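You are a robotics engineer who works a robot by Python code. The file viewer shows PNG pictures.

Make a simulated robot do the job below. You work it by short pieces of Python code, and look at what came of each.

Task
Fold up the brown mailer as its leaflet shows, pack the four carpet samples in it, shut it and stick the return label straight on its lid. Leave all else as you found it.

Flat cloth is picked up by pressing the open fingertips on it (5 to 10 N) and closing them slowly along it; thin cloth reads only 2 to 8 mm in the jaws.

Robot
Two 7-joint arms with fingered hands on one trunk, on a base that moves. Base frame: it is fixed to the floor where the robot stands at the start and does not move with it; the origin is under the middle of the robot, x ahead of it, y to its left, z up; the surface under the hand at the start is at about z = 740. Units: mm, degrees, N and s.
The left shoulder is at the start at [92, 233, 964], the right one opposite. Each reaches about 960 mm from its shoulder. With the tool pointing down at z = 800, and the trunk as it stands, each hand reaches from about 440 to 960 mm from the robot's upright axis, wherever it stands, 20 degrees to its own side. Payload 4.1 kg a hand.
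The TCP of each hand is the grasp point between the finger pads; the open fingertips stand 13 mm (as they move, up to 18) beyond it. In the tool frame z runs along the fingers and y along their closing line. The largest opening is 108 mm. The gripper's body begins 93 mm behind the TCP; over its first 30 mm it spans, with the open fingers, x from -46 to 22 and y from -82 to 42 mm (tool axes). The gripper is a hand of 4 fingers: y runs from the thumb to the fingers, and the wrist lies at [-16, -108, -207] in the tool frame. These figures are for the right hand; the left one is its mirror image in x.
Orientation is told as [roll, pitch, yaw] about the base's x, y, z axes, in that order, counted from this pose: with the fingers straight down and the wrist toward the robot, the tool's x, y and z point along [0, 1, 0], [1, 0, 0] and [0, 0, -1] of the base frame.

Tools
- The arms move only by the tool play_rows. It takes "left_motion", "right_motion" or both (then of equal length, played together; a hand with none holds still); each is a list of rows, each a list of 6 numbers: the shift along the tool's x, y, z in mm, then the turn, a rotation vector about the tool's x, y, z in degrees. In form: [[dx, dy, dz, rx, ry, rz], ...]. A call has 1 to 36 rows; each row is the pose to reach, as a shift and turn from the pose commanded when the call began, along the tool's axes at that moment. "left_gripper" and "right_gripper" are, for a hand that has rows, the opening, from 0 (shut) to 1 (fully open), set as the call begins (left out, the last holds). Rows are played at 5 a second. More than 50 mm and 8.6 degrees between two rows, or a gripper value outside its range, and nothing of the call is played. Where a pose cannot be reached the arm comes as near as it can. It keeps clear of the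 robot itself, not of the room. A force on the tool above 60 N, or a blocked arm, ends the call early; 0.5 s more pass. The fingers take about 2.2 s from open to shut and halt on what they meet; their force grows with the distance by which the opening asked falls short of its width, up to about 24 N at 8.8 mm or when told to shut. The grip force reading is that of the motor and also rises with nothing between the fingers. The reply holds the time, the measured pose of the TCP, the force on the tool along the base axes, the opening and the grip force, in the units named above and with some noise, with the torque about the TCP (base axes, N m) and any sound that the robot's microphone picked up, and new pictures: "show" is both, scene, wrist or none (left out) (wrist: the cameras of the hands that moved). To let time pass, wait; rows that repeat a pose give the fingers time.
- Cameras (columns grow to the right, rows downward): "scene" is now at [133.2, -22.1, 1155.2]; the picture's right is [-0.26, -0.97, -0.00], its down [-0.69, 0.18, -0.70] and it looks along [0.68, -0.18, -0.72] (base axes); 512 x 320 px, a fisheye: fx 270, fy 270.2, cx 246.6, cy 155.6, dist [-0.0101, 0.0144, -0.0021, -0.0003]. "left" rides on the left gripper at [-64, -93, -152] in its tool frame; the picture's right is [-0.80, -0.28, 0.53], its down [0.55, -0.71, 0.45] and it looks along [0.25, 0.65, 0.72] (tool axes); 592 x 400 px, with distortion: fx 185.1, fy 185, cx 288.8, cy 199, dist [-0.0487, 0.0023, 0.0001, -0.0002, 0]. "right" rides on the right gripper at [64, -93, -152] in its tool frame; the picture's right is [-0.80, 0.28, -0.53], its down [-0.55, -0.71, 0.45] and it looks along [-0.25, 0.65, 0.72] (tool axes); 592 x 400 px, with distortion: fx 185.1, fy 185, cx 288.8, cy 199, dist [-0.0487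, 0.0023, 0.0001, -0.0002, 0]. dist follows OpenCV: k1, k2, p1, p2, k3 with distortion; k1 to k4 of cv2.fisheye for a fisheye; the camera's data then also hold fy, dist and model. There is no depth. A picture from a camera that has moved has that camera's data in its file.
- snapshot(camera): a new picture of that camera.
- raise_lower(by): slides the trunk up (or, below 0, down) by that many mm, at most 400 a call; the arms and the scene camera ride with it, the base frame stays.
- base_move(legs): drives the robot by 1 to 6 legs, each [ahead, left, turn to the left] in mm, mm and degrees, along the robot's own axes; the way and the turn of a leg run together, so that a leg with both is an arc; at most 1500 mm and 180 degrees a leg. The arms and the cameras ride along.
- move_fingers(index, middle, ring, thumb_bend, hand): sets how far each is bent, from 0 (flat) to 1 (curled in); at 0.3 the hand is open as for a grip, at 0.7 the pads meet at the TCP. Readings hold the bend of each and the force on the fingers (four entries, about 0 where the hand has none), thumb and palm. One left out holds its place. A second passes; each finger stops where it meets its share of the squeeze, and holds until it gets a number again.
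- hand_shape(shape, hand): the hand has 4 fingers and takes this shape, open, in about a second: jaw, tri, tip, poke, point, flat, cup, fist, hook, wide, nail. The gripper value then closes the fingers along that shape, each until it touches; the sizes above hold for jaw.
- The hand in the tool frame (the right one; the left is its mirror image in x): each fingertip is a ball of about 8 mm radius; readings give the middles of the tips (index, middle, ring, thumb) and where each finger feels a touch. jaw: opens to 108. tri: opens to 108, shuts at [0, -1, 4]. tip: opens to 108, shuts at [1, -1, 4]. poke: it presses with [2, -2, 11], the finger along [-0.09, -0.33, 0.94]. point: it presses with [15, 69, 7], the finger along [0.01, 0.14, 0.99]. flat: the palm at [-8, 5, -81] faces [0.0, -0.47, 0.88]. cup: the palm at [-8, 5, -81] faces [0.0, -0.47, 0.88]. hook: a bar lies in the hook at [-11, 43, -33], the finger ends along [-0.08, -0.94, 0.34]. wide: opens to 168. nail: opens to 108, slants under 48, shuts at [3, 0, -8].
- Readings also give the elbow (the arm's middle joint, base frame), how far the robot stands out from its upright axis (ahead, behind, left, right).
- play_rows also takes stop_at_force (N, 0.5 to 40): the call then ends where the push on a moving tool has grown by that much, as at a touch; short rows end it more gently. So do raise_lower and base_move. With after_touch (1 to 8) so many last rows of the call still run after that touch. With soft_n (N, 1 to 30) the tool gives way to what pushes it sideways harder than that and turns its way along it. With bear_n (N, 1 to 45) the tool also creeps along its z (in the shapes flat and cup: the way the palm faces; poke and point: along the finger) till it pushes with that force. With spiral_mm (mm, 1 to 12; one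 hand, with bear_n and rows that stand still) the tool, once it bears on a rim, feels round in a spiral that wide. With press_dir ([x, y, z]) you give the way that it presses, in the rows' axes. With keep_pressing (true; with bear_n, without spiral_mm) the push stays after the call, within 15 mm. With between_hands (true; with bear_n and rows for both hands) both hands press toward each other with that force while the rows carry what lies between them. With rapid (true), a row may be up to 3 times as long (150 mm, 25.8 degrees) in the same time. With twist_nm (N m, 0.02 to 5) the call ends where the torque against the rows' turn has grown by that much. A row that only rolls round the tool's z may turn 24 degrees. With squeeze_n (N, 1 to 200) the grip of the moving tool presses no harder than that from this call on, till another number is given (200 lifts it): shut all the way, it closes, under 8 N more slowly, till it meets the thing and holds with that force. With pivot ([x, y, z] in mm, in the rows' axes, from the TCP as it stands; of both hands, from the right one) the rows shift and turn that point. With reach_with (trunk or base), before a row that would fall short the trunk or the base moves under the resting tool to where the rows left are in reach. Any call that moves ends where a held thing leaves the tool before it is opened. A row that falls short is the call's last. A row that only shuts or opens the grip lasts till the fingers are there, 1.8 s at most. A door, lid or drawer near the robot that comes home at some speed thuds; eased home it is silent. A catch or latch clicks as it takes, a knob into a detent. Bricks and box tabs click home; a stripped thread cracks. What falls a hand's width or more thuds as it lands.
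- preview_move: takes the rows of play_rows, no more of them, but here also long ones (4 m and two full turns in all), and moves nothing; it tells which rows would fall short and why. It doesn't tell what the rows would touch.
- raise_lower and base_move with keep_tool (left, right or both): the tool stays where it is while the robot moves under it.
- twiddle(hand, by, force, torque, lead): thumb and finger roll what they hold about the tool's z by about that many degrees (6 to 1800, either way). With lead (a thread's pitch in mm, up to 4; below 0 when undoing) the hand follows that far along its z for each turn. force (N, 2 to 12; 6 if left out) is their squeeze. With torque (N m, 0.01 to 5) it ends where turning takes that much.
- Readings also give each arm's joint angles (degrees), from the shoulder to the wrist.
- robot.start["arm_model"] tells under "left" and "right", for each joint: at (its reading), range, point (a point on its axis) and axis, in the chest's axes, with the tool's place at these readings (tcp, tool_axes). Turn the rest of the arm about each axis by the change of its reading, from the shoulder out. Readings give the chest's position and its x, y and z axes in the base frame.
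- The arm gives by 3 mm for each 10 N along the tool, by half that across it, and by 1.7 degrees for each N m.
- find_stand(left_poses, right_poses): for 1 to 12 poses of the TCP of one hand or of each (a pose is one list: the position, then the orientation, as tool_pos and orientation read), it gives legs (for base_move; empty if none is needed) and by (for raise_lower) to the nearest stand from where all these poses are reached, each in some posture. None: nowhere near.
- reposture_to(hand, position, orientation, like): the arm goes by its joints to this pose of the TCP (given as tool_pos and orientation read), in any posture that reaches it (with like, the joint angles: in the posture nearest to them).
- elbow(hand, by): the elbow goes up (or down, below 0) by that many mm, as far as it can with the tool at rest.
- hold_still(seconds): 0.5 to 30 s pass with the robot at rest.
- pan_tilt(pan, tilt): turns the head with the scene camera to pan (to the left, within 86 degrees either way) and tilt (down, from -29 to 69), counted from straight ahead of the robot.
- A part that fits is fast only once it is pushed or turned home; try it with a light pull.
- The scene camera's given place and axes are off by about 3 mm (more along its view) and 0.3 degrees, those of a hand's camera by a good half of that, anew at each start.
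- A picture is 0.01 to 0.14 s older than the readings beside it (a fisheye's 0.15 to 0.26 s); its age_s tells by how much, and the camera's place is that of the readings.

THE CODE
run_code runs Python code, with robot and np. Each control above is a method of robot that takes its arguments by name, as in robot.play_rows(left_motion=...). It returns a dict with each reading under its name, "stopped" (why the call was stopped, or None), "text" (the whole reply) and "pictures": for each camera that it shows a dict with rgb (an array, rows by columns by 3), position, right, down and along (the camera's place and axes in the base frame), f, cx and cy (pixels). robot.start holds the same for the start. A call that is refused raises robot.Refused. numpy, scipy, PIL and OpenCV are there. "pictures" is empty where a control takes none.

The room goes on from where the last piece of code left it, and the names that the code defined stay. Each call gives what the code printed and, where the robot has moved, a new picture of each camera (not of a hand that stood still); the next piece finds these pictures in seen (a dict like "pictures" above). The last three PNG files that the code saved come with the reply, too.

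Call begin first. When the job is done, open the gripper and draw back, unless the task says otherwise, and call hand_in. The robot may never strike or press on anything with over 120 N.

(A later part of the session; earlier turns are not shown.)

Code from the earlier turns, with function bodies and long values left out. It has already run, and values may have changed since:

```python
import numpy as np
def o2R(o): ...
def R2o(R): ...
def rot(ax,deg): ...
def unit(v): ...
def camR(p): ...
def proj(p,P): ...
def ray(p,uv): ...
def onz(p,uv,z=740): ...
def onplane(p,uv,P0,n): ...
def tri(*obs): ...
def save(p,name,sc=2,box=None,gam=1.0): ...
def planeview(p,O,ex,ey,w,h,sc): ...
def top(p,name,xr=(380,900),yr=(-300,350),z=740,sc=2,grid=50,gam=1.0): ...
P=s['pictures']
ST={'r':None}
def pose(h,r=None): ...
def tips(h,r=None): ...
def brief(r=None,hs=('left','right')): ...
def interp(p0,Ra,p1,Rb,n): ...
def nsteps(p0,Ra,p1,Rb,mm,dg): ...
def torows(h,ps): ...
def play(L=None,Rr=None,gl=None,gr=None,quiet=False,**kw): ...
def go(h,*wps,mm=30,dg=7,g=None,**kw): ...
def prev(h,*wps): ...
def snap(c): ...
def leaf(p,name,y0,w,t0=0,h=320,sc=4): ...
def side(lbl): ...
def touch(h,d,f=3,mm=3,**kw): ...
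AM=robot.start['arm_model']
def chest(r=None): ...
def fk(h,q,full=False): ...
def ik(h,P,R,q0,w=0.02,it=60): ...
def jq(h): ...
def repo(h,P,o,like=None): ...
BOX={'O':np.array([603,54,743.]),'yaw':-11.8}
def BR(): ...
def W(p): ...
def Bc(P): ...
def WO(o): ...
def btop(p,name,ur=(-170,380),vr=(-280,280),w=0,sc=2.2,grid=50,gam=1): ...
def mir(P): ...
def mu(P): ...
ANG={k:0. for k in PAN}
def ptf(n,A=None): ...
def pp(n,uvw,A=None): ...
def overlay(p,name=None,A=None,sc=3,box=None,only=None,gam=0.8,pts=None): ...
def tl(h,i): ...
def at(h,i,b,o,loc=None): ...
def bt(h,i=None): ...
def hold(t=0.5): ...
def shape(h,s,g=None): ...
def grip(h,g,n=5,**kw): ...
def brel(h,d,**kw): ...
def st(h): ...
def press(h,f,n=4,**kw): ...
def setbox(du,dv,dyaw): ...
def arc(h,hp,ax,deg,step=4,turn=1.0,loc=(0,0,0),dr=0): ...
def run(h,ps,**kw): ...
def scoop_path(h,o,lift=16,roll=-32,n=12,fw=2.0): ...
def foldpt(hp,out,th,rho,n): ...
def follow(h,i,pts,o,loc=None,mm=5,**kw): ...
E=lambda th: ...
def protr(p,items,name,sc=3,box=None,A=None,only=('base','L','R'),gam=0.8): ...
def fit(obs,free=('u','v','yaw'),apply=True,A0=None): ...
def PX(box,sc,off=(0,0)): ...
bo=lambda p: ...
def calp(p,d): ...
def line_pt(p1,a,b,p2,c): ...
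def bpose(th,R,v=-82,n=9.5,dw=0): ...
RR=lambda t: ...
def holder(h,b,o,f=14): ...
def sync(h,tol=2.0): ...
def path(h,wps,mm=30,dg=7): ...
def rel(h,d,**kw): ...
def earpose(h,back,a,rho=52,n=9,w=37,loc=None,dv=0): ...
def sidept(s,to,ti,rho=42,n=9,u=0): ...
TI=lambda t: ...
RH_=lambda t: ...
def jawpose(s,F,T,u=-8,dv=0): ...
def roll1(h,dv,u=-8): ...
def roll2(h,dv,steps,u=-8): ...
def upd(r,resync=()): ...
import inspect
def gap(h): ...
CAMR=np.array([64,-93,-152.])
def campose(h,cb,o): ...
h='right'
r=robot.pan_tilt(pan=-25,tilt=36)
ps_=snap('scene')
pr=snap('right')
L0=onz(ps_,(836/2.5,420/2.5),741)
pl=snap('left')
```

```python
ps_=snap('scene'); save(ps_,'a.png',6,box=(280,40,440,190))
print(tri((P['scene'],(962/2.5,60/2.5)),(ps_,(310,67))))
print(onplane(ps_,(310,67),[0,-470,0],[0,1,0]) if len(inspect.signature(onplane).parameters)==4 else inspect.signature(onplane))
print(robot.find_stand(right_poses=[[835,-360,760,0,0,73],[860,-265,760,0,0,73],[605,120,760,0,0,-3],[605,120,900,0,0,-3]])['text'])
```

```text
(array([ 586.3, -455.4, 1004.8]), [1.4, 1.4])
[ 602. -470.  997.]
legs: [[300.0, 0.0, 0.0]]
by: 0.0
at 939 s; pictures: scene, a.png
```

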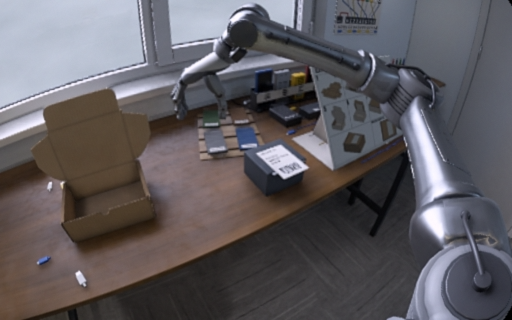

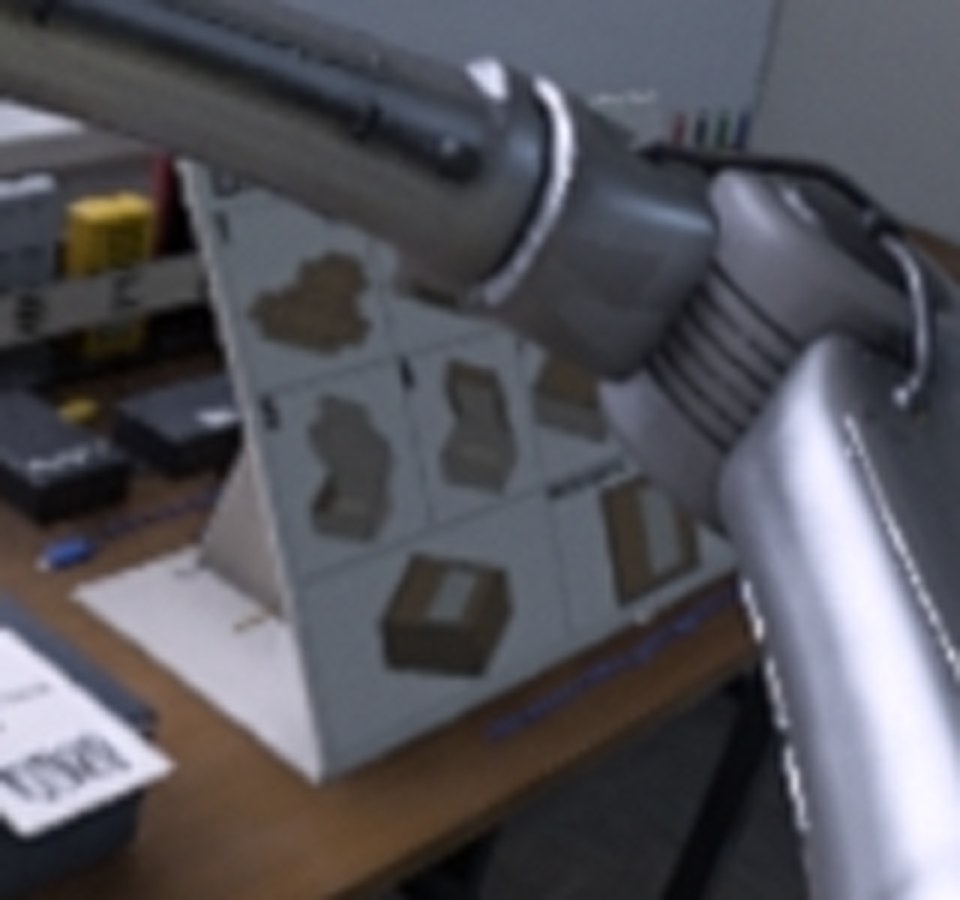

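```python
go('right',(np.array([640,-230,930.]),o2R([0,0,-20])),mm=20,quiet=True)
print(jq('right'),ST['r']['right_elbow'])
hold(); pr=snap('right'); S0=pr; save(pr,'a.png',2)
q0=jq('right')
for dx in (130,170,200):
    print('ahead',dx)
    sh=np.array([dx*0.996,-dx*0.085,0])
    for P_,o in (([835,-360,762],[0,0,-107]),([860,-265,762],[0,0,-107]),([690,-320,762],[0,0,-107]),([725,-225,762],[0,0,-107]),([690,-320,900],[0,0,-107]),([605,120,760],[0,0,-3]),([590,60,880],[0,0,-3])):
        q,e=ik('right',np.array(P_)-sh,o2R(o),q0); f=fk('right',q,True)
        print('  ',P_,q,'err %.1f'%e,'elbow',f[2][3]+sh)
```

```text
[ 81.9  63.  -63.5 106.4  62.8 -86.7  75.9] [276.7, -434.6, 1059.4]
ahead 130
   [835, -360, 762] [  80.2   31.8  -75.2   41.6   60.3 -105.5  124.6] err 0.0 elbow [ 509.3 -282.4  974.9]
   [860, -265, 762] [  89.5   15.4 -103.6   21.2   87.7  -98.2  123.2] err 4.2 elbow [ 527.4 -163.8  989. ]
   [690, -320, 762] [  79.5   56.2  -81.5   99.    78.7 -113.   159.5] err 0.0 elbow [ 436.4 -418.3 1022.8]
   [725, -225, 762] [  85.5   43.4  -85.1   89.8   83.9 -113.   163.9] err 0.0 elbow [ 487.2 -341.  1028.8]
   [690, -320, 900] [ 101.3   60.1  -93.2   97.8   93.7 -113.   154.7] err 0.0 elbow [ 421.4 -401.6 1142.6]
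   [605, 120, 760] [  78.7   23.2  -78.6  121.1   43.5 -101.1  107.8] err 0.0 elbow [ 517.3 -231.3  945. ]
   [590, 60, 880] [  89.1   36.1  -69.   131.8   61.2 -102.9  107.7] err 0.0 elbow [ 507.  -290.4 1046. ]
ahead 170
   [835, -360, 762] [  75.5   41.2  -70.4   63.8   60.5 -112.9  134.6] err 0.0 elbow [ 522.2 -350.   969.4]
   [860, -265, 762] [  81.1   30.1  -75.1   54.8   65.1 -113.   138.5] err 0.0 elbow [ 553.1 -273.1  977.8]
   [690, -320, 762] [  79.6   60.4  -82.4  108.6   81.5 -113.   165.4] err 0.0 elbow [ 457.9 -441.2 1032.8]
   [725, -225, 762] [  85.8   47.3  -85.7   99.7   87.1 -113.   170. ] err 3.0 elbow [ 514.8 -365.9 1038.4]
   [690, -320, 900] [ 102.8   64.6  -93.6  107.3   96.7 -113.   160.2] err 0.0 elbow [ 439.1 -423.8 1152.8]
   [605, 120, 760] [  78.5   21.7  -79.4  126.8   43.9 -105.9  113.1] err 0.0 elbow [ 557.6 -226.1  940.3]
   [590, 60, 880] [  90.6   35.3  -69.   137.8   64.1 -105.9  114.5] err 0.0 elbow [ 548.6 -285.7 1054.6]
ahead 200
   [835, -360, 762] [  76.4   47.4  -74.9   75.8   67.3 -113.   142.3] err 0.0 elbow [ 534.9 -384.9  987.1]
   [860, -265, 762] [  82.5   36.8  -80.3   68.9   73.3 -113.   147.6] err 0.0 elbow [ 571.7 -313.8  998.2]
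   [690, -320, 762] [  79.6   63.3  -82.8  115.3   83.3 -113.   169.6] err 0.0 elbow [ 474.4 -456.2 1038.9]
   [725, -225, 762] [  85.5   49.8  -85.3  104.3   88.7 -113.   170. ] err 19.4 elbow [ 535.8 -382.3 1042.2]
   [690, -320, 900] [ 103.8   67.6  -93.7  113.9   98.8 -113.   164. ] err 0.0 elbow [ 452.8 -438.5 1159.1]
   [605, 120, 760] [  78.4   20.2  -80.   130.8   44.6 -109.7  117.3] err 0.0 elbow [ 588.  -218.8  936.6]
   [590, 60, 880] [  92.4   34.3  -69.2  141.9   66.8 -107.6  120.2] err 0.0 elbow [ 580.1 -278.7 1064.2]
at 942 s; pictures: scene, right, a.png
```

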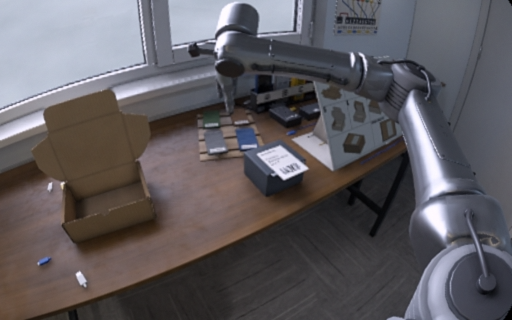

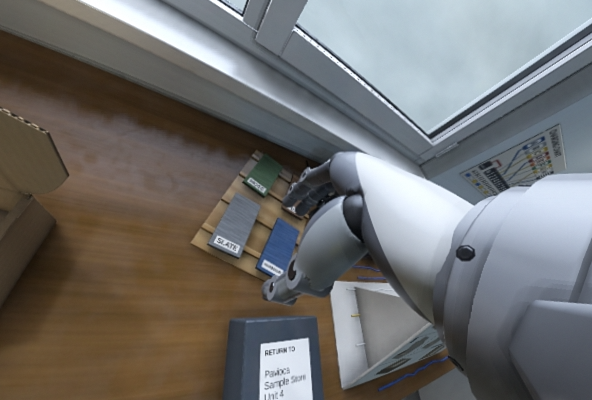

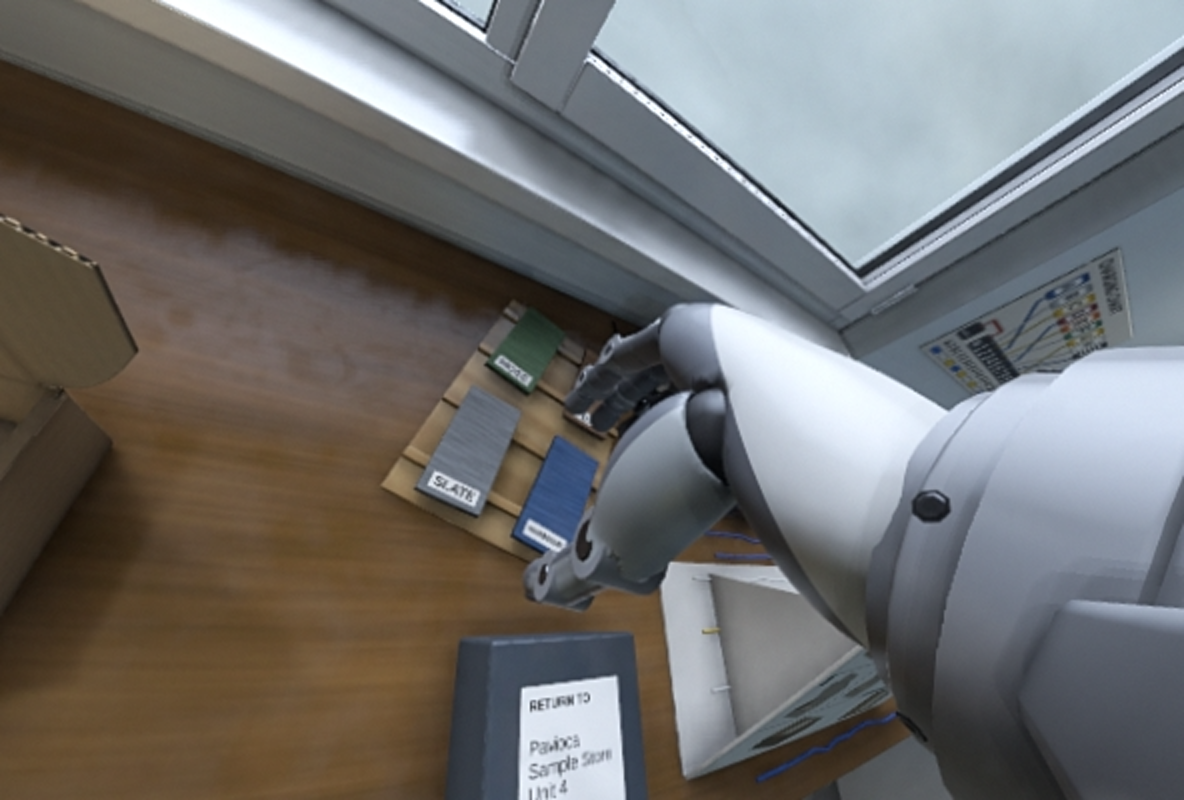

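```python
lim=np.array(AM['right']['range'])
LE=np.linspace([450,-471,741],[607,-466,1030],15)
def clear(q,sh,h='right'):
    P_,T,pts,ax=fk(h,q,True); seg=np.vstack([np.linspace(pts[1],pts[3],12),np.linspace(pts[3],pts[5],12),[P_+T@CAMR]])+sh
    return min(np.linalg.norm(seg-l,axis=1).min() for l in LE)
SM={'slate':[725,-225,762],'moss':[860,-265,762],'harb':[690,-320,762],'peat':[835,-360,762]}
for dx,dz in ((80,0),(80,120),(150,0),(150,120),(180,160)):
    print('ahead',dx,'up',dz)
    sh=np.array([dx*0.996,-dx*0.085,dz])
    for n,P_ in SM.items():
        s=''
        for yaw,qq in ((73,np.array([62,50,-50,90,105,-70,-40.])),(-107,np.array([70,45,-65,80,60,-100,140.]))):
            q,e=ik('right',np.array(P_)-sh,o2R([0,0,yaw]),qq)
            s+=' | %d e%.0f %s cl%.0f'%(yaw,e,q.round(0),clear(q,sh))
        print('  ',n,s)
    for P_,o in (([605,120,760],[0,0,-3]),([590,60,880],[0,0,-3]),([605,120,760],[0,0,87])):
        q,e=ik('right',np.array(P_)-sh,o2R(o),np.array([70,30,-65,110,50,-90,100. if o[2]<0 else 0])); print('     box',o,q.round(0),'e%.0f'%e)
```

```text
ahead 80 up 0
   slate  | 73 e0 [ 65.  52. -49.  78. 104. -73. -45.] cl95 | -107 e0 [  85.   37.  -83.   74.   78. -113.  154.] cl209
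   moss  | 73 e40 [ 80.  29. -37.  21.  91. -81. -75.] cl159 | -107 e43 [  90.   16. -107.   21.   89.  -93.  123.] cl307
   harb  | 73 e0 [ 60.  61. -45.  78. 109. -76. -54.] cl31 | -107 e0 [  79.   50.  -79.   85.   74. -113.  151.] cl157
   peat  | 73 e45 [ 78.  36. -35.  21.  91. -85. -81.] cl89 | -107 e27 [  88.   22. -108.   21.   89.  -90.  117.] cl244
     box [0, 0, -3] [ 76.  23. -75. 113.  42. -98.  99.] e0
     box [0, 0, -3] [  83.   33.  -63.  123.   56. -104.   97.] e0
     box [0, 0, 87] [ 62.  23. -47. 102.  77. -78. -13.] e0
ahead 80 up 120
   slate  | 73 e0 [ 58.  47. -52.  72. 101. -65. -53.] cl106 | -107 e0 [  69.   29.  -73.   66.   60. -112.  150.] cl231
   moss  | 73 e52 [ 72.  26. -38.  21.  91. -72. -80.] cl156 | -107 e55 [  82.   13. -110.   21.   89.  -84.  128.] cl305
   harb  | 73 e0 [ 53.  55. -48.  72. 105. -69. -62.] cl35 | -107 e0 [  64.   42.  -72.   78.   59. -110.  149.] cl171
   peat  | 73 e57 [ 70.  33. -35.  21.  91. -76. -86.] cl84 | -107 e40 [  80.   20. -111.   21.   89.  -81.  123.] cl240
     box [0, 0, -3] [ 67.  20. -84. 105.  29. -89. 100.] e0
     box [0, 0, -3] [ 73.  31. -74. 122.  41. -98.  98.] e0
     box [0, 0, 87] [ 54.  21. -55.  96.  71. -68. -21.] e0
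ahead 150 up 0
   slate  | 73 e0 [ 58.  61. -48.  97. 103. -68. -36.] cl64 | -107 e0 [  86.   45.  -86.   95.   86. -113.  167.] cl148
   moss  | 73 e0 [ 74.  41. -48.  46. 104. -81. -63.] cl112 | -107 e0 [  82.   24.  -75.   42.   62. -110.  131.] cl237
   harb  | 73 e0 [ 53.  71. -44.  96. 111. -70. -47.] cl19 | -107 e0 [  80.   58.  -82.  104.   80. -113.  162.] cl119
   peat  | 73 e0 [ 73.  45. -45.  37. 105. -87. -74.] cl65 | -107 e0 [  78.   37.  -73.   54.   61. -110.  130.] cl154
     box [0, 0, -3] [  75.   21.  -76.  124.   42. -106.  108.] e0
     box [0, 0, -3] [  84.   32.  -63.  134.   60. -112.  107.] e0
     box [0, 0, 87] [ 59.  25. -50. 116.  73. -77.  -2.] e0
ahead 150 up 120
   slate  | 73 e0 [ 51.  56. -52.  92.  97. -60. -43.] cl79 | -107 e0 [  69.   39.  -79.   89.   69. -113.  165.] cl159
   moss  | 73 e0 [ 70.  30. -45.  26.  99. -77. -78.] cl146 | -107 e2 [  80.   13. -104.   21.   85.  -91.  129.] cl301
   harb  | 73 e0 [ 45.  64. -48.  91. 105. -63. -54.] cl20 | -107 e0 [  61.   51.  -73.   97.   63. -113.  160.] cl128
   peat  | 73 e7 [ 68.  34. -34.  21.  91. -83. -87.] cl87 | -107 e0 [ 71.  30. -77.  43.  58. -98. 131.] cl185
     box [0, 0, -3] [ 65.  19. -87. 116.  27. -98. 107.] e0
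     box [0, 0, -3] [  72.   30.  -76.  133.   40. -107.  107.] e0
     box [0, 0, 87] [ 51.  24. -59. 110.  64. -68. -10.] e0
ahead 180 up 160
   slate  | 73 e0 [ 46.  57. -53.  96.  94. -56. -42.] cl73 | -107 e0 [  64.   39.  -78.   93.   65. -113.  169.] cl144
   moss  | 73 e0 [ 61.  37. -50.  47. 102. -70. -69.] cl106 | -107 e0 [  70.   21.  -78.   43.   59. -100.  139.] cl235
   harb  | 73 e0 [ 40.  66. -49.  95. 104. -58. -54.] cl17 | -107 e0 [  55.   50.  -72.  101.   59. -113.  163.] cl120
   peat  | 73 e0 [ 60.  41. -46.  38. 104. -76. -81.] cl56 | -107 e0 [ 66.  34. -76.  55.  57. -99. 138.] cl155
     box [0, 0, -3] [ 61.  17. -91. 116.  22. -98. 110.] e0
     box [0, 0, -3] [  68.   28.  -81.  135.   34. -109.  110.] e0
     box [0, 0, 87] [ 47.  24. -63. 112.  59. -65.  -8.] e0
at 942 s; pictures: none, as the robot has not moved
```

```python
r=upd(robot.raise_lower(by=100),('left','right')); brief(r,())
r=upd(robot.base_move(legs=[[80,0,0]]),('left','right')); brief(r); print(r['robot x, y, heading'])
def OL(yaw,lean=8): return o2R([0,0,yaw])@rot('y',lean)
print(OL(-107)[:,2])
go('right',(np.array([715,-235,900.]),OL(-60)),mm=20,quiet=True); hold(); S1=snap('right')
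go('right',(np.array([715,-250,880.]),OL(-107)),mm=20); hold(); S2=snap('right')
print(jq('right'),ST['r']['right_elbow'])
top(S0,'a.png',xr=(580,960),yr=(-460,-140),z=762,sc=2.6);top(S1,'b.png',xr=(580,960),yr=(-460,-140),z=762,sc=2.6);top(S2,'c.png',xr=(580,960),yr=(-460,-140),z=762,sc=2.6)
```

```text
t=944.0 
   > stops so far: 4
t=948.2 STOP:stopped in leg 1: the robot was blocked (the scanner: something stands in the base's way); the commanded pose is now the measured one
  left [551.1, 414.7, 1028.8] [0.1, -0.4, -44.7] F [0.3, 0.1, -0.5] w 0.0 g 0.1 ff [0.0, 0.0, 0.0, 0.1, 0.1, 0.1]
  right [713.6, -236.2, 1029.1] [0.1, 0.0, -19.5] F [0.0, 0.2, -0.5] w 81.8 g 0.1 ff [0.0, 0.0, 0.1, 0.0, 0.0, 0.0]
   > stops so far: 5
   > stopped in leg 1: the robot was blocked (the scanner: something stands in the base's way); the commanded pose is now the measured one
[8.9, 70.5, -4.7]
[ 0.1 -0.  -1. ]
t=952.4 
  right [714.5, -249.7, 876.7] [8.1, 0.2, -107.2] F [-0.5, 0.3, 0.3] w 81.8 g 0.2 ff [0.0, 0.0, 0.1, 0.0, 0.0, 0.1]
   > right joints allow a turn about the tool's z of: [10.0, -140.0]
   > stops so far: 5
[  87.5   44.8  -87.8   87.    77.7 -108.6  163. ] [426.3, -345.8, 1141.6]
at 953 s; pictures: scene, right, left, a.png, b.png, c.png
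```

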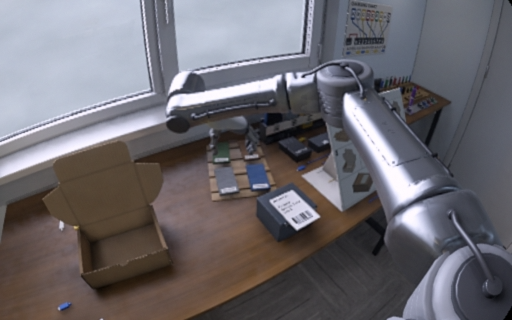

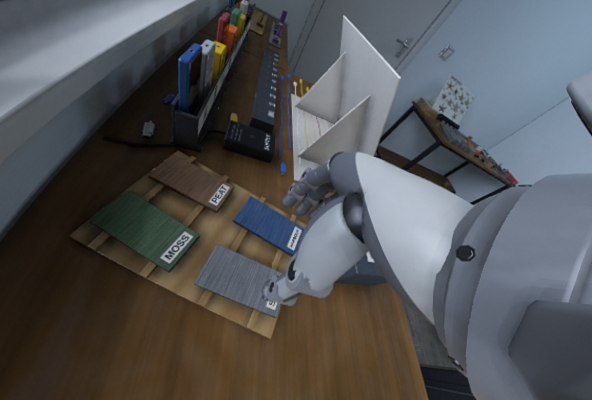

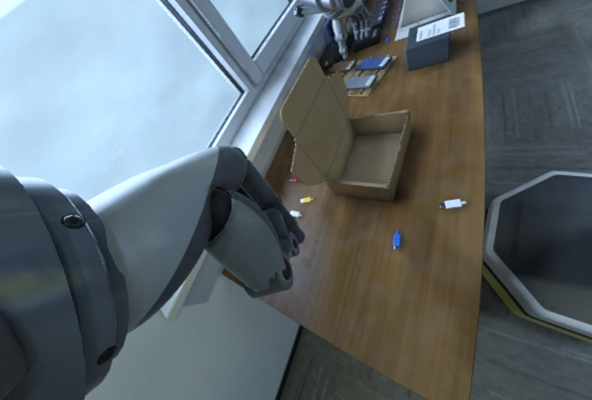

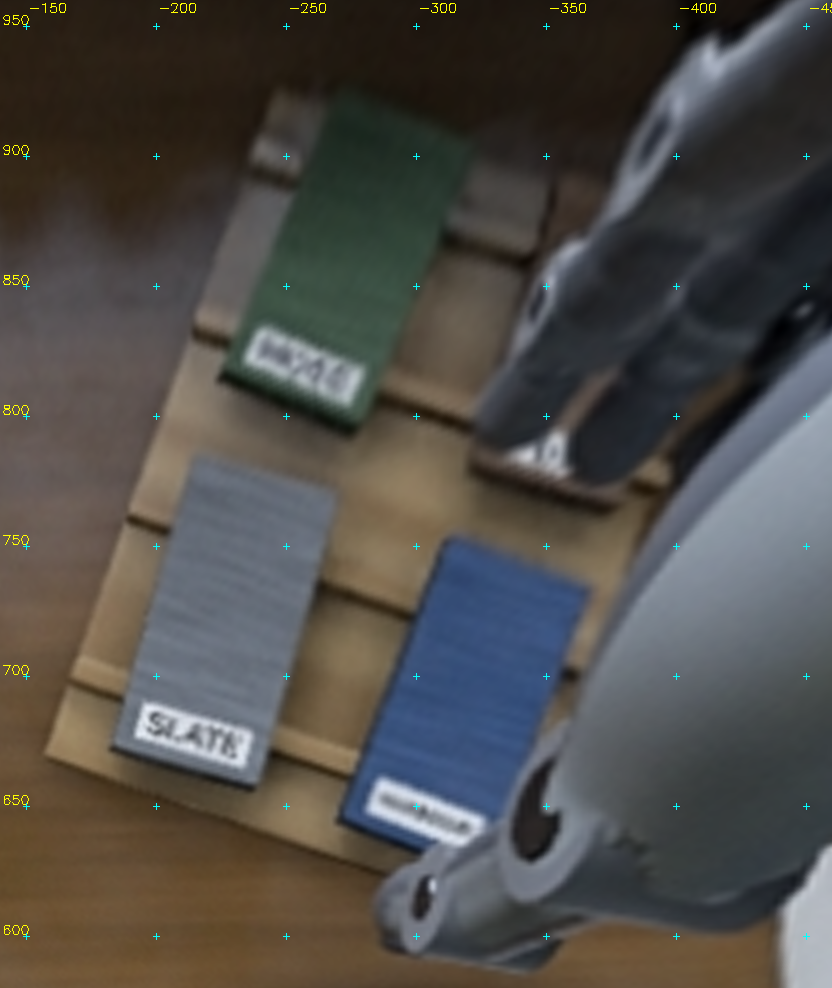

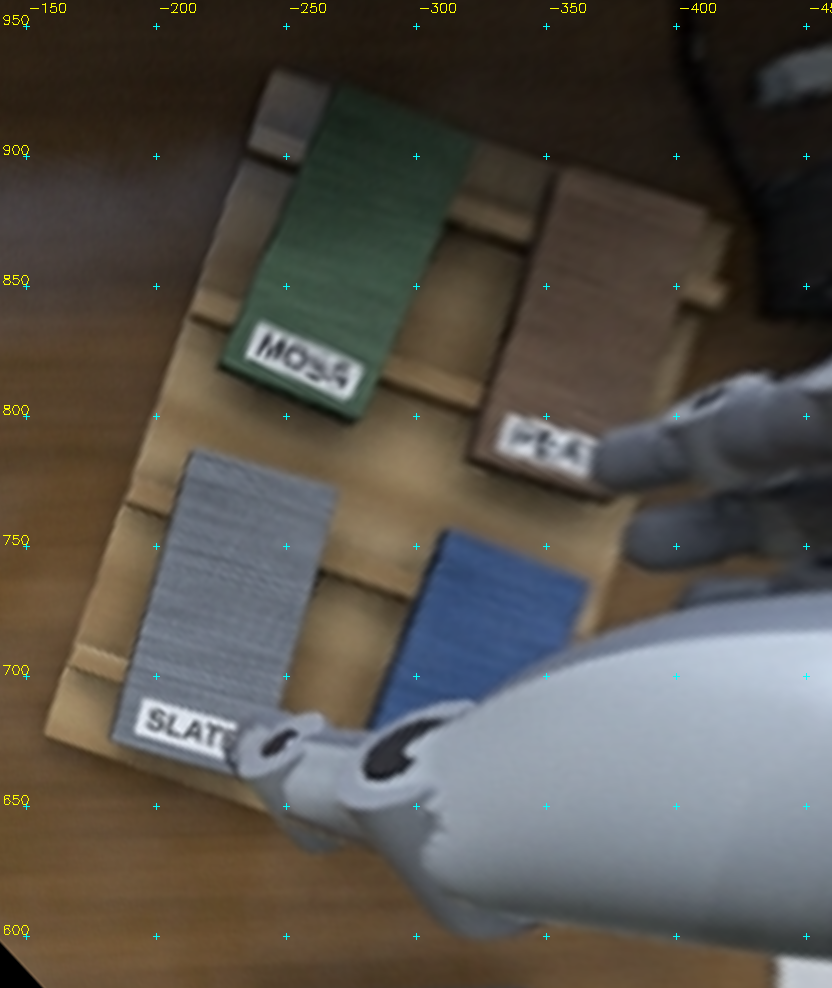

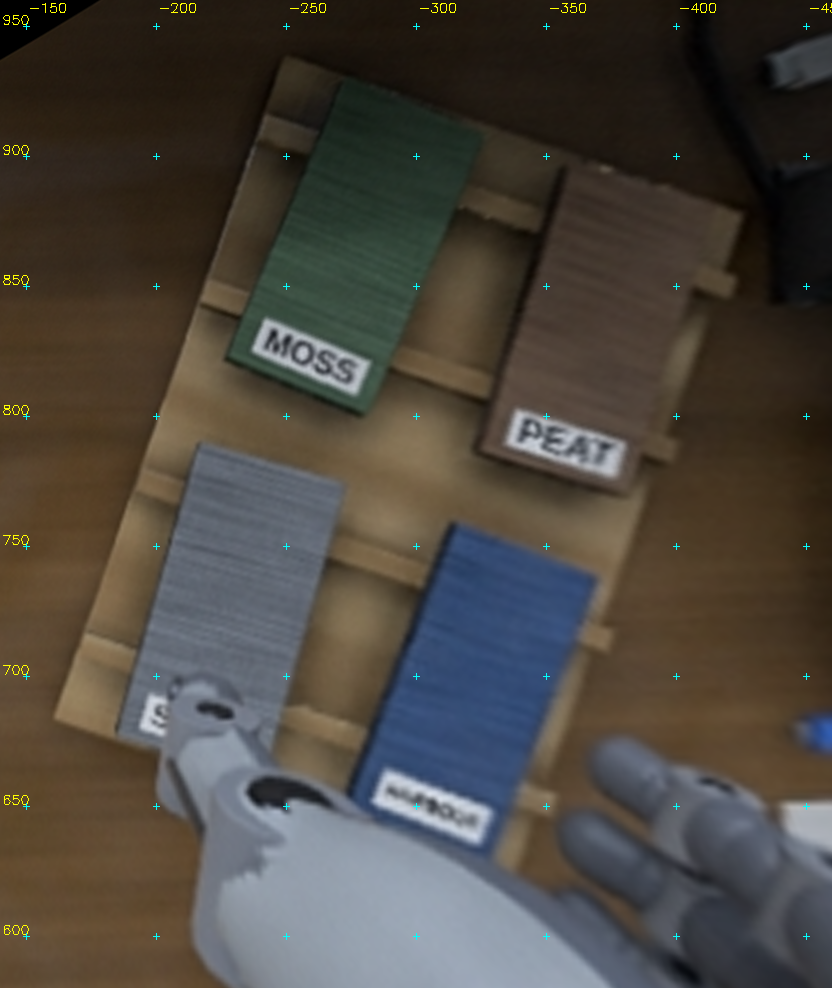

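```python
def T2(p,px): return proj(p,np.array([[960-px[1]/2.6,-140-px[0]/2.6,762.]]))[0]
C={'slate':[((195,455),(193,451),(200,443)),((338,491),(338,488),(346,484)),((111,745),(110,739),(117,733)),((258,781),None,None)],
'harb':[((450,537),(449,530),(457,521)),((591,586),(590,581),(598,575)),((342,818),None,(352,803))],
'moss':[((340,90),(337,84),(342,79)),((476,143),(477,140),(484,131)),((222,371),(222,362),(228,355)),((358,425),(358,415),(364,414))],
'peat':[(None,(560,165),(567,164)),(None,(708,211),(714,205)),((472,458),(472,455),(481,449)),(None,None,(628,495))]}
for n,cs in C.items():
    print(n)
    for c in cs:
        ob=[(p,T2(p,px)) for p,px in zip((S0,S1,S2),c) if px]
        if len(ob)>1: print('  ',tri(*ob))
print(S0['position'],S1['position'],S2['position'])
save(S2,'a.png',5,box=(60,130,320,345),gam=0.7)
```

```text
slate
   (array([ 789.4, -217.1,  754.6]), [0.6, 1.1, 1.1])
   (array([ 773.6, -272.8,  757.8]), [1.0, 0.8, 1.7])
   (array([ 675.3, -184.1,  755. ]), [0.6, 0.7, 1.2])
harb
   (array([ 758.5, -319.1,  752.5]), [0.9, 0.9, 1.4])
   (array([ 737.7, -372.9,  755.6]), [0.8, 0.8, 1.4])
   (array([ 647.3, -277. ,  753.1]), [1.6, 1.6])
moss
   (array([ 933.3, -273.6,  754.8]), [0.1, 0.6, 0.5])
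   (array([ 911.5, -327.9,  755.8]), [1.1, 1.0, 1.6])
   (array([ 824.8, -228.7,  752.1]), [0.7, 0.3, 0.9])
   (array([ 801.7, -281.4,  755.3]), [0.8, 0.9, 1.2])
peat
   (array([ 897.6, -357.8,  760.5]), [1.1, 1.1])
   (array([ 884.8, -422.7,  751.8]), [0.6, 0.6])
   (array([ 787.1, -325.7,  756.9]), [1.1, 1.0, 1.9])
[ 575.6 -140.2 1079.7] [ 706.9 -133.1 1059.5] [ 782.2 -173.8 1036.8]
at 953 s; pictures: a.png
```

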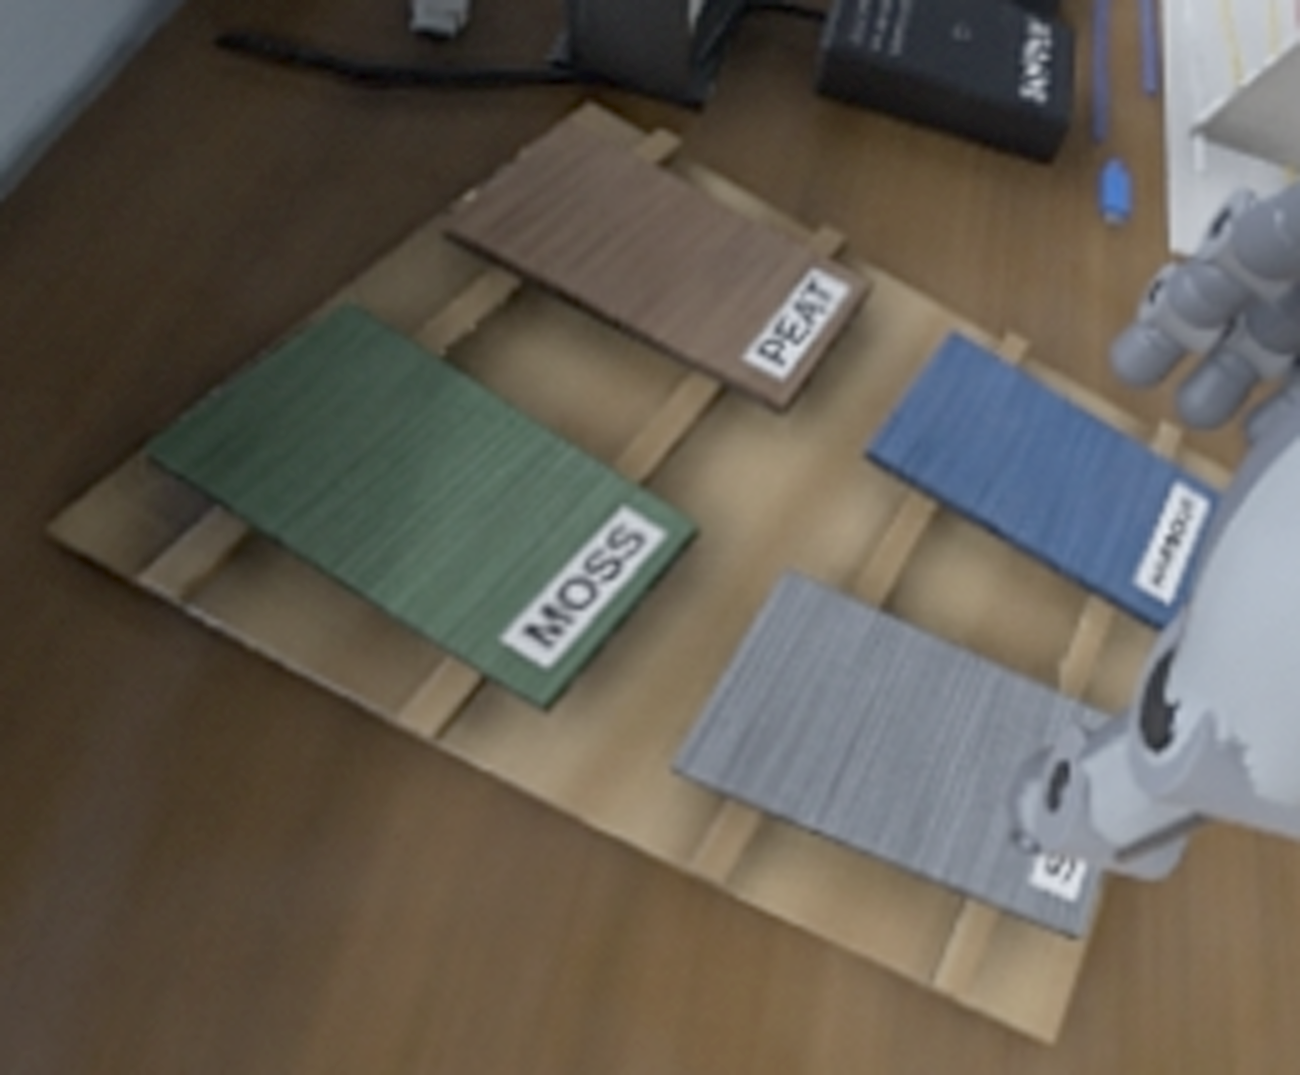

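```python
SM={'slate':([724.5,-228.5],-16.1),'harb':([692.5,-325.0],-20.7),'moss':([867.8,-277.9],-22.7),'peat':([835,-371],-16.7)}
shape(h,'tri',0.72); print(tl(h,slice(None)))
def mid(h): t=tl(h,slice(None)); return ((t[0]+t[1])/2+t[3])/2
def spose(n,z,lean,along=0,dyaw=0):
    c,a=SM[n]; R=OL(a-90+dyaw,lean); d=np.array([np.cos(np.radians(a)),np.sin(np.radians(a)),0])
    return np.array([c[0],c[1],z])+along*d-R@mid('right'),R
go(h,spose('slate',830,5),spose('slate',785,5),mm=12); print(tips(h),jq(h),ST['r']['right_elbow'])
hold(); pr=snap('right'); 
def smark(p,name,n,z=755.5,sc=5,box=(200,130,400,330)):
    c,a=SM[n]; Rz=rot('z',a); pts=[np.array([c[0],c[1],z])+Rz@[i*59.5,j*29,0] for i in(-1,1) for j in(-1,1)]
    overlay(p,name,sc=sc,box=box,only=[],pts=pts+[[t[0],t[1],z] for t in tips('right')[[0,1,3]]])
smark(pr,'a.png','slate',box=(150,130,400,350),sc=4)
```

```text
[[  8.7  46.3   3. ]
 [ -8.5  46.8   4.1]
 [-26.6  -7.5 -59.3]
 [ -5.3 -45.6   3.7]]
t=957.7 
  right [727.1, -230.4, 789.4] [5.0, 0.1, -106.0] F [0.5, -0.2, 0.5] w 77.3 g 0.1 ff [0.0, 0.0, 0.0, 0.0, 0.0, 0.1]
   > right joints allow a turn about the tool's z of: [20.0, -230.0]
   > stops so far: 5
[[ 722.9 -277.4  787.1]
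 [ 706.4 -273.1  784.5]
 [ 698.7 -214.6  846.2]
 [ 734.9 -185.2  785.3]] [  84.    36.9  -94.    77.3   77.7 -100.9  160.8] [444.0, -305.8, 1098.8]
at 958 s; pictures: scene, right, a.png
```

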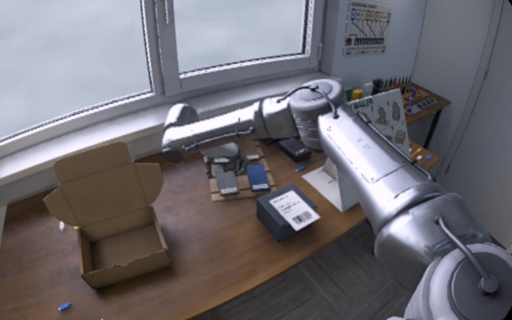

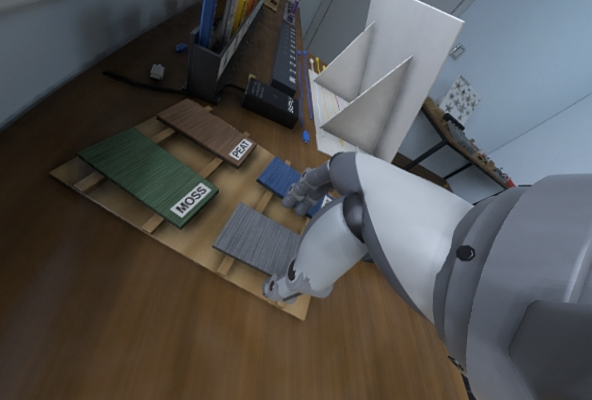

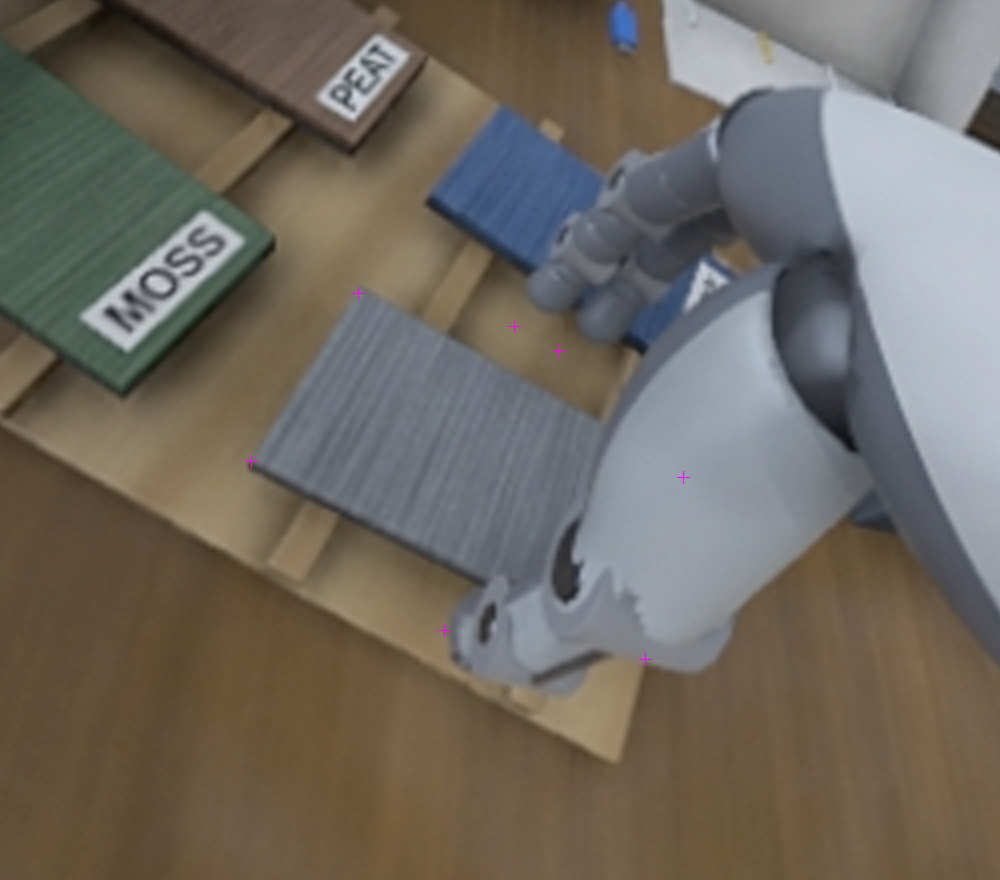

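```python
go(h,spose('slate',765,5,along=3),mm=6,g=0.68,quiet=True,stop_at_force=4)
r=touch(h,[0,0,-18],f=2,mm=2); print(tips(h),r['right_touch'])
rel(h,[0,0,1.0],mm=1,quiet=True)
r=grip(h,0.0,n=8,squeeze_n=10); brief(r,(h,)); print(tips(h))
pr=snap('right'); save(pr,'a.png',5,box=(190,150,380,340),gam=.7)
```

```text
t=961.6 STOP:stopped in row 7 (right hand): the force on the tool changed by as much as was asked; the commanded pose now lies on the row's line, as far along as the tool got
  right [731.4, -228.4, 758.6] [4.8, 0.0, -106.0] F [-0.3, -0.5, 0.7] w 73.1 g 0.0 ff [0.0, 1.9, 0.0, 0.1, 0.1, 0.1]
   > right_touch: [-, [-14.2, 45.5, 13.1], -, -]
   > right joints allow a turn about the tool's z of: [40.0, -220.0]
   > stops so far: 5
   > stopped in row 7 (right hand): the force on the tool changed by as much as was asked; the commanded pose now lies on the row's line, as far along as the tool got
[[ 727.9 -273.2  755.5]
 [ 709.6 -269.1  753.3]
 [ 703.2 -212.5  815.5]
 [ 738.8 -185.5  755.1]] [None, [-14.2, 45.5, 13.1], None, None]
t=965.0 
  right [730.7, -229.5, 759.4] [4.9, 0.1, -106.0] F [-0.4, 0.2, -1.3] w 54.6 g 9.6 ff [4.6, 5.0, 0.0, 0.1, 9.6, 0.0]
   > right_touch: [[10.3, 28.9, 3.9], [-8.1, 29.5, 4.6], -, [-2.6, -29.4, 3.7]]
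   > right joints allow a turn about the tool's z of: [40.0, -220.0]
   > stops so far: 5
[[ 730.8 -265.9  755.5]
 [ 713.  -260.7  755.5]
 [ 700.2 -216.6  827.8]
 [ 738.7 -194.8  755.6]]
at 965 s; pictures: scene, right, a.png
```

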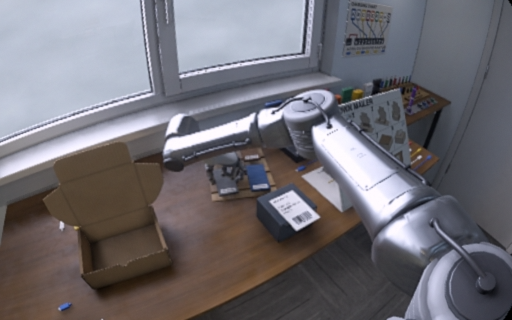

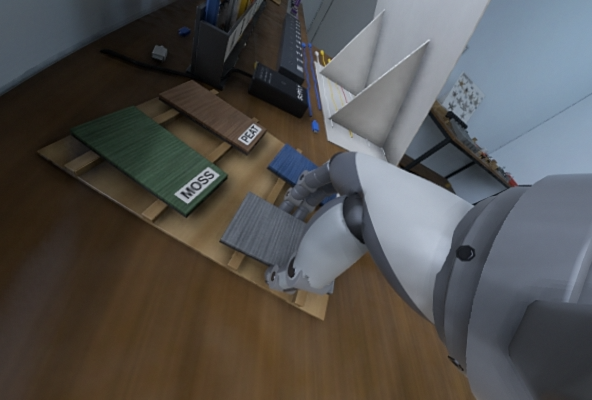

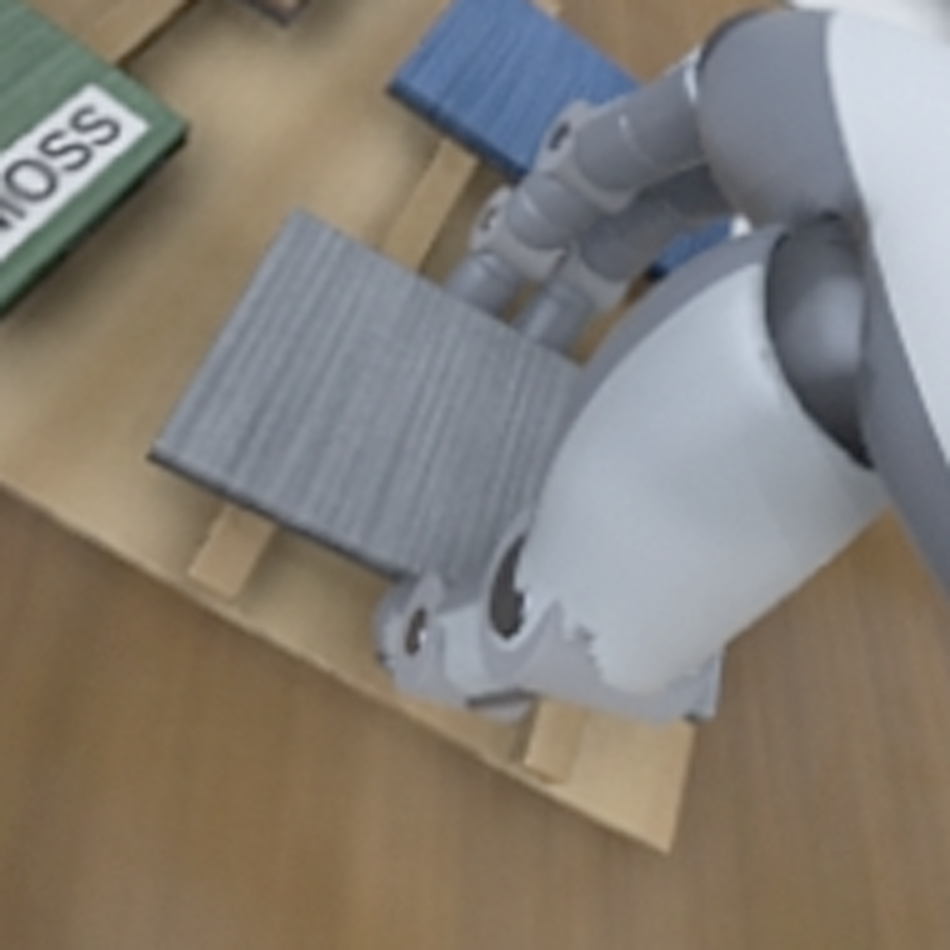

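```python
rel(h,[0,0,25],mm=5,quiet=True); print(ST['r']['right_width'],ST['r']['right_force'])
rel(h,[0,0,70],mm=12,quiet=True)
by=BOX['yaw']
go(h,(np.array([640,-150,865.]),OL(-55,5)),(W([-25,-120,125]),OL(by,5)),(W([-10,-10,115]),OL(by,5)),mm=18,dg=6)
print(jq(h),ST['r']['right_elbow'])
hold(); pr=snap('right'); r=robot.pan_tilt(pan=5,tilt=52); upd(r); hold(); ps_=snap('scene')
ANG.update(R=90,Rs=90,Ri=90,F=90,B=88)
overlay(pr,'a.png',sc=2,only=['base','F','L','Ls','R','Rs','B','lid','WL','WR','T'])
```

```text
54.6 [0.0, 0.4, -0.6]
t=973.9 
  right [591.8, 111.4, 858.8] [5.1, -0.4, -4.0] F [0.2, 0.3, -0.6] w 54.7 g 9.8 ff [5.0, 4.9, 0.0, 0.1, 9.9, 0.1]
   > right_touch: [[7.9, 30.1, 3.7], [-9.6, 30.3, 3.6], -, [-3.0, -29.7, 3.2]]
   > right joints allow a turn about the tool's z of: [70.0, -240.0]
   > stops so far: 5
[ 95.7  31.1 -96.3 119.7  49.  -77.1 120.4] [459.2, -247.5, 1163.0]
at 976 s; pictures: scene, right, a.png
```

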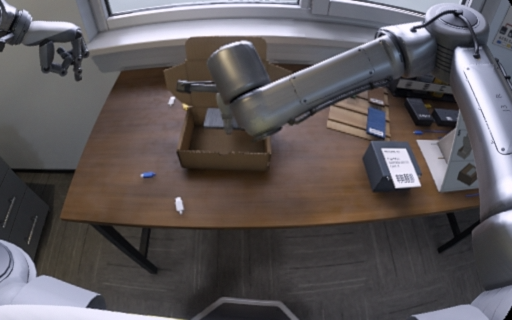

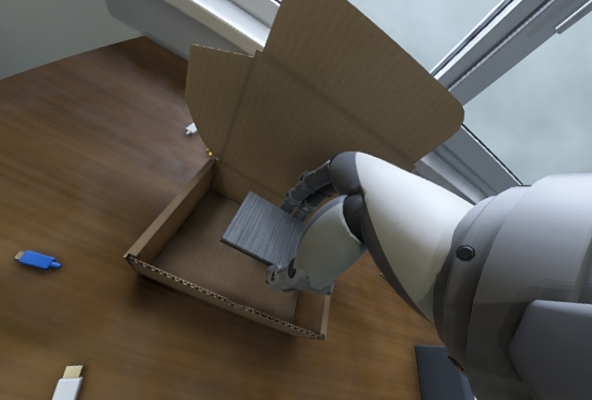

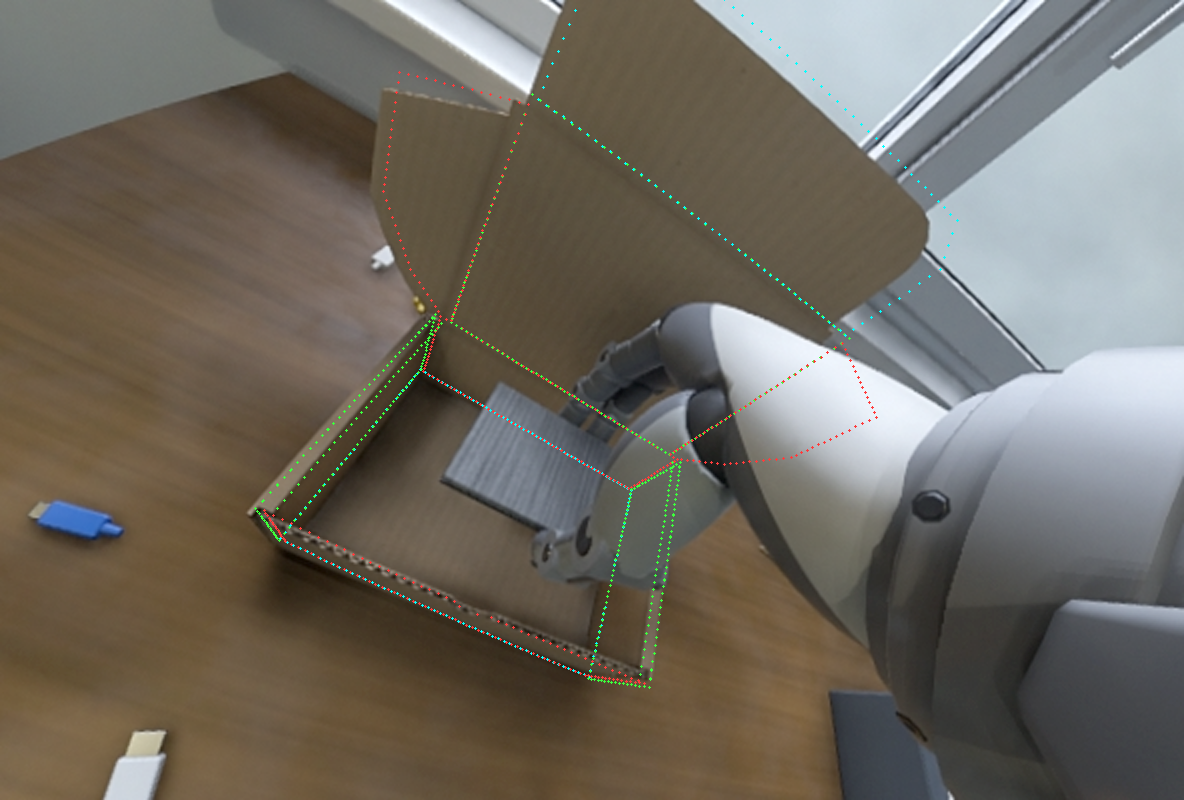

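```python
def place(wexp,lean,u=0,v=0,dyaw=0,gopen=0.62):
    R=OL(BOX['yaw']+dyaw,lean); m=mid('right')
    f=lambda w:(W([u,v,w])-R@m,R)
    go('right',f(100),mm=10,quiet=True)
    r=go('right',f(wexp+14),mm=5,quiet=True,stop_at_force=4)
    if r['stopped']: print('early stop',bt('right')); return False
    r=touch('right',[0,0,-22],f=2,mm=2); print(bt('right'),r['right_touch'],r['right_force'])
    rel('right',[0,0,0.7],mm=1,quiet=True)
    grip('right',gopen,n=6); print(ST['r']['right_width'])
    rel('right',[0,0,25],mm=5,quiet=True); go('right',f(115),mm=12,quiet=True); return True
place(8,5)
hold(); pr=snap('right'); save(pr,'a.png',4,box=(120,130,360,350),gam=.7)
```

```text
t=983.1 STOP:stopped in row 8 (right hand): the force on the tool changed by as much as was asked; the commanded pose now lies on the row's line, as far along as the tool got
  right [602.5, 122.0, 757.8] [4.8, -0.3, -3.5] F [-0.3, 0.6, 0.1] w 54.6 g 10.0 ff [4.8, 4.8, 0.1, 0.0, 9.5, 0.0]
   > right_touch: [[8.7, 29.0, 3.9], [-11.3, 29.9, 5.6], -, [-2.7, -30.9, 3.3]]
   > right joints allow a turn about the tool's z of: [80.0, -270.0]
   > stops so far: 5
   > stopped in row 8 (right hand): the force on the tool changed by as much as was asked; the commanded pose now lies on the row's line, as far along as the tool got
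[[ 35.6  11.5  11.8]
 [ 34.6  -6.6  10.2]
 [ -4.2 -31.1  83.2]
 [-36.6  -1.8  10.7]] [[8.7, 29.0, 3.9], [-11.3, 29.9, 5.6], None, [-2.7, -30.9, 3.3]] [-0.3, 0.6, 0.1]
66.9
at 990 s; pictures: scene, right, a.png
```

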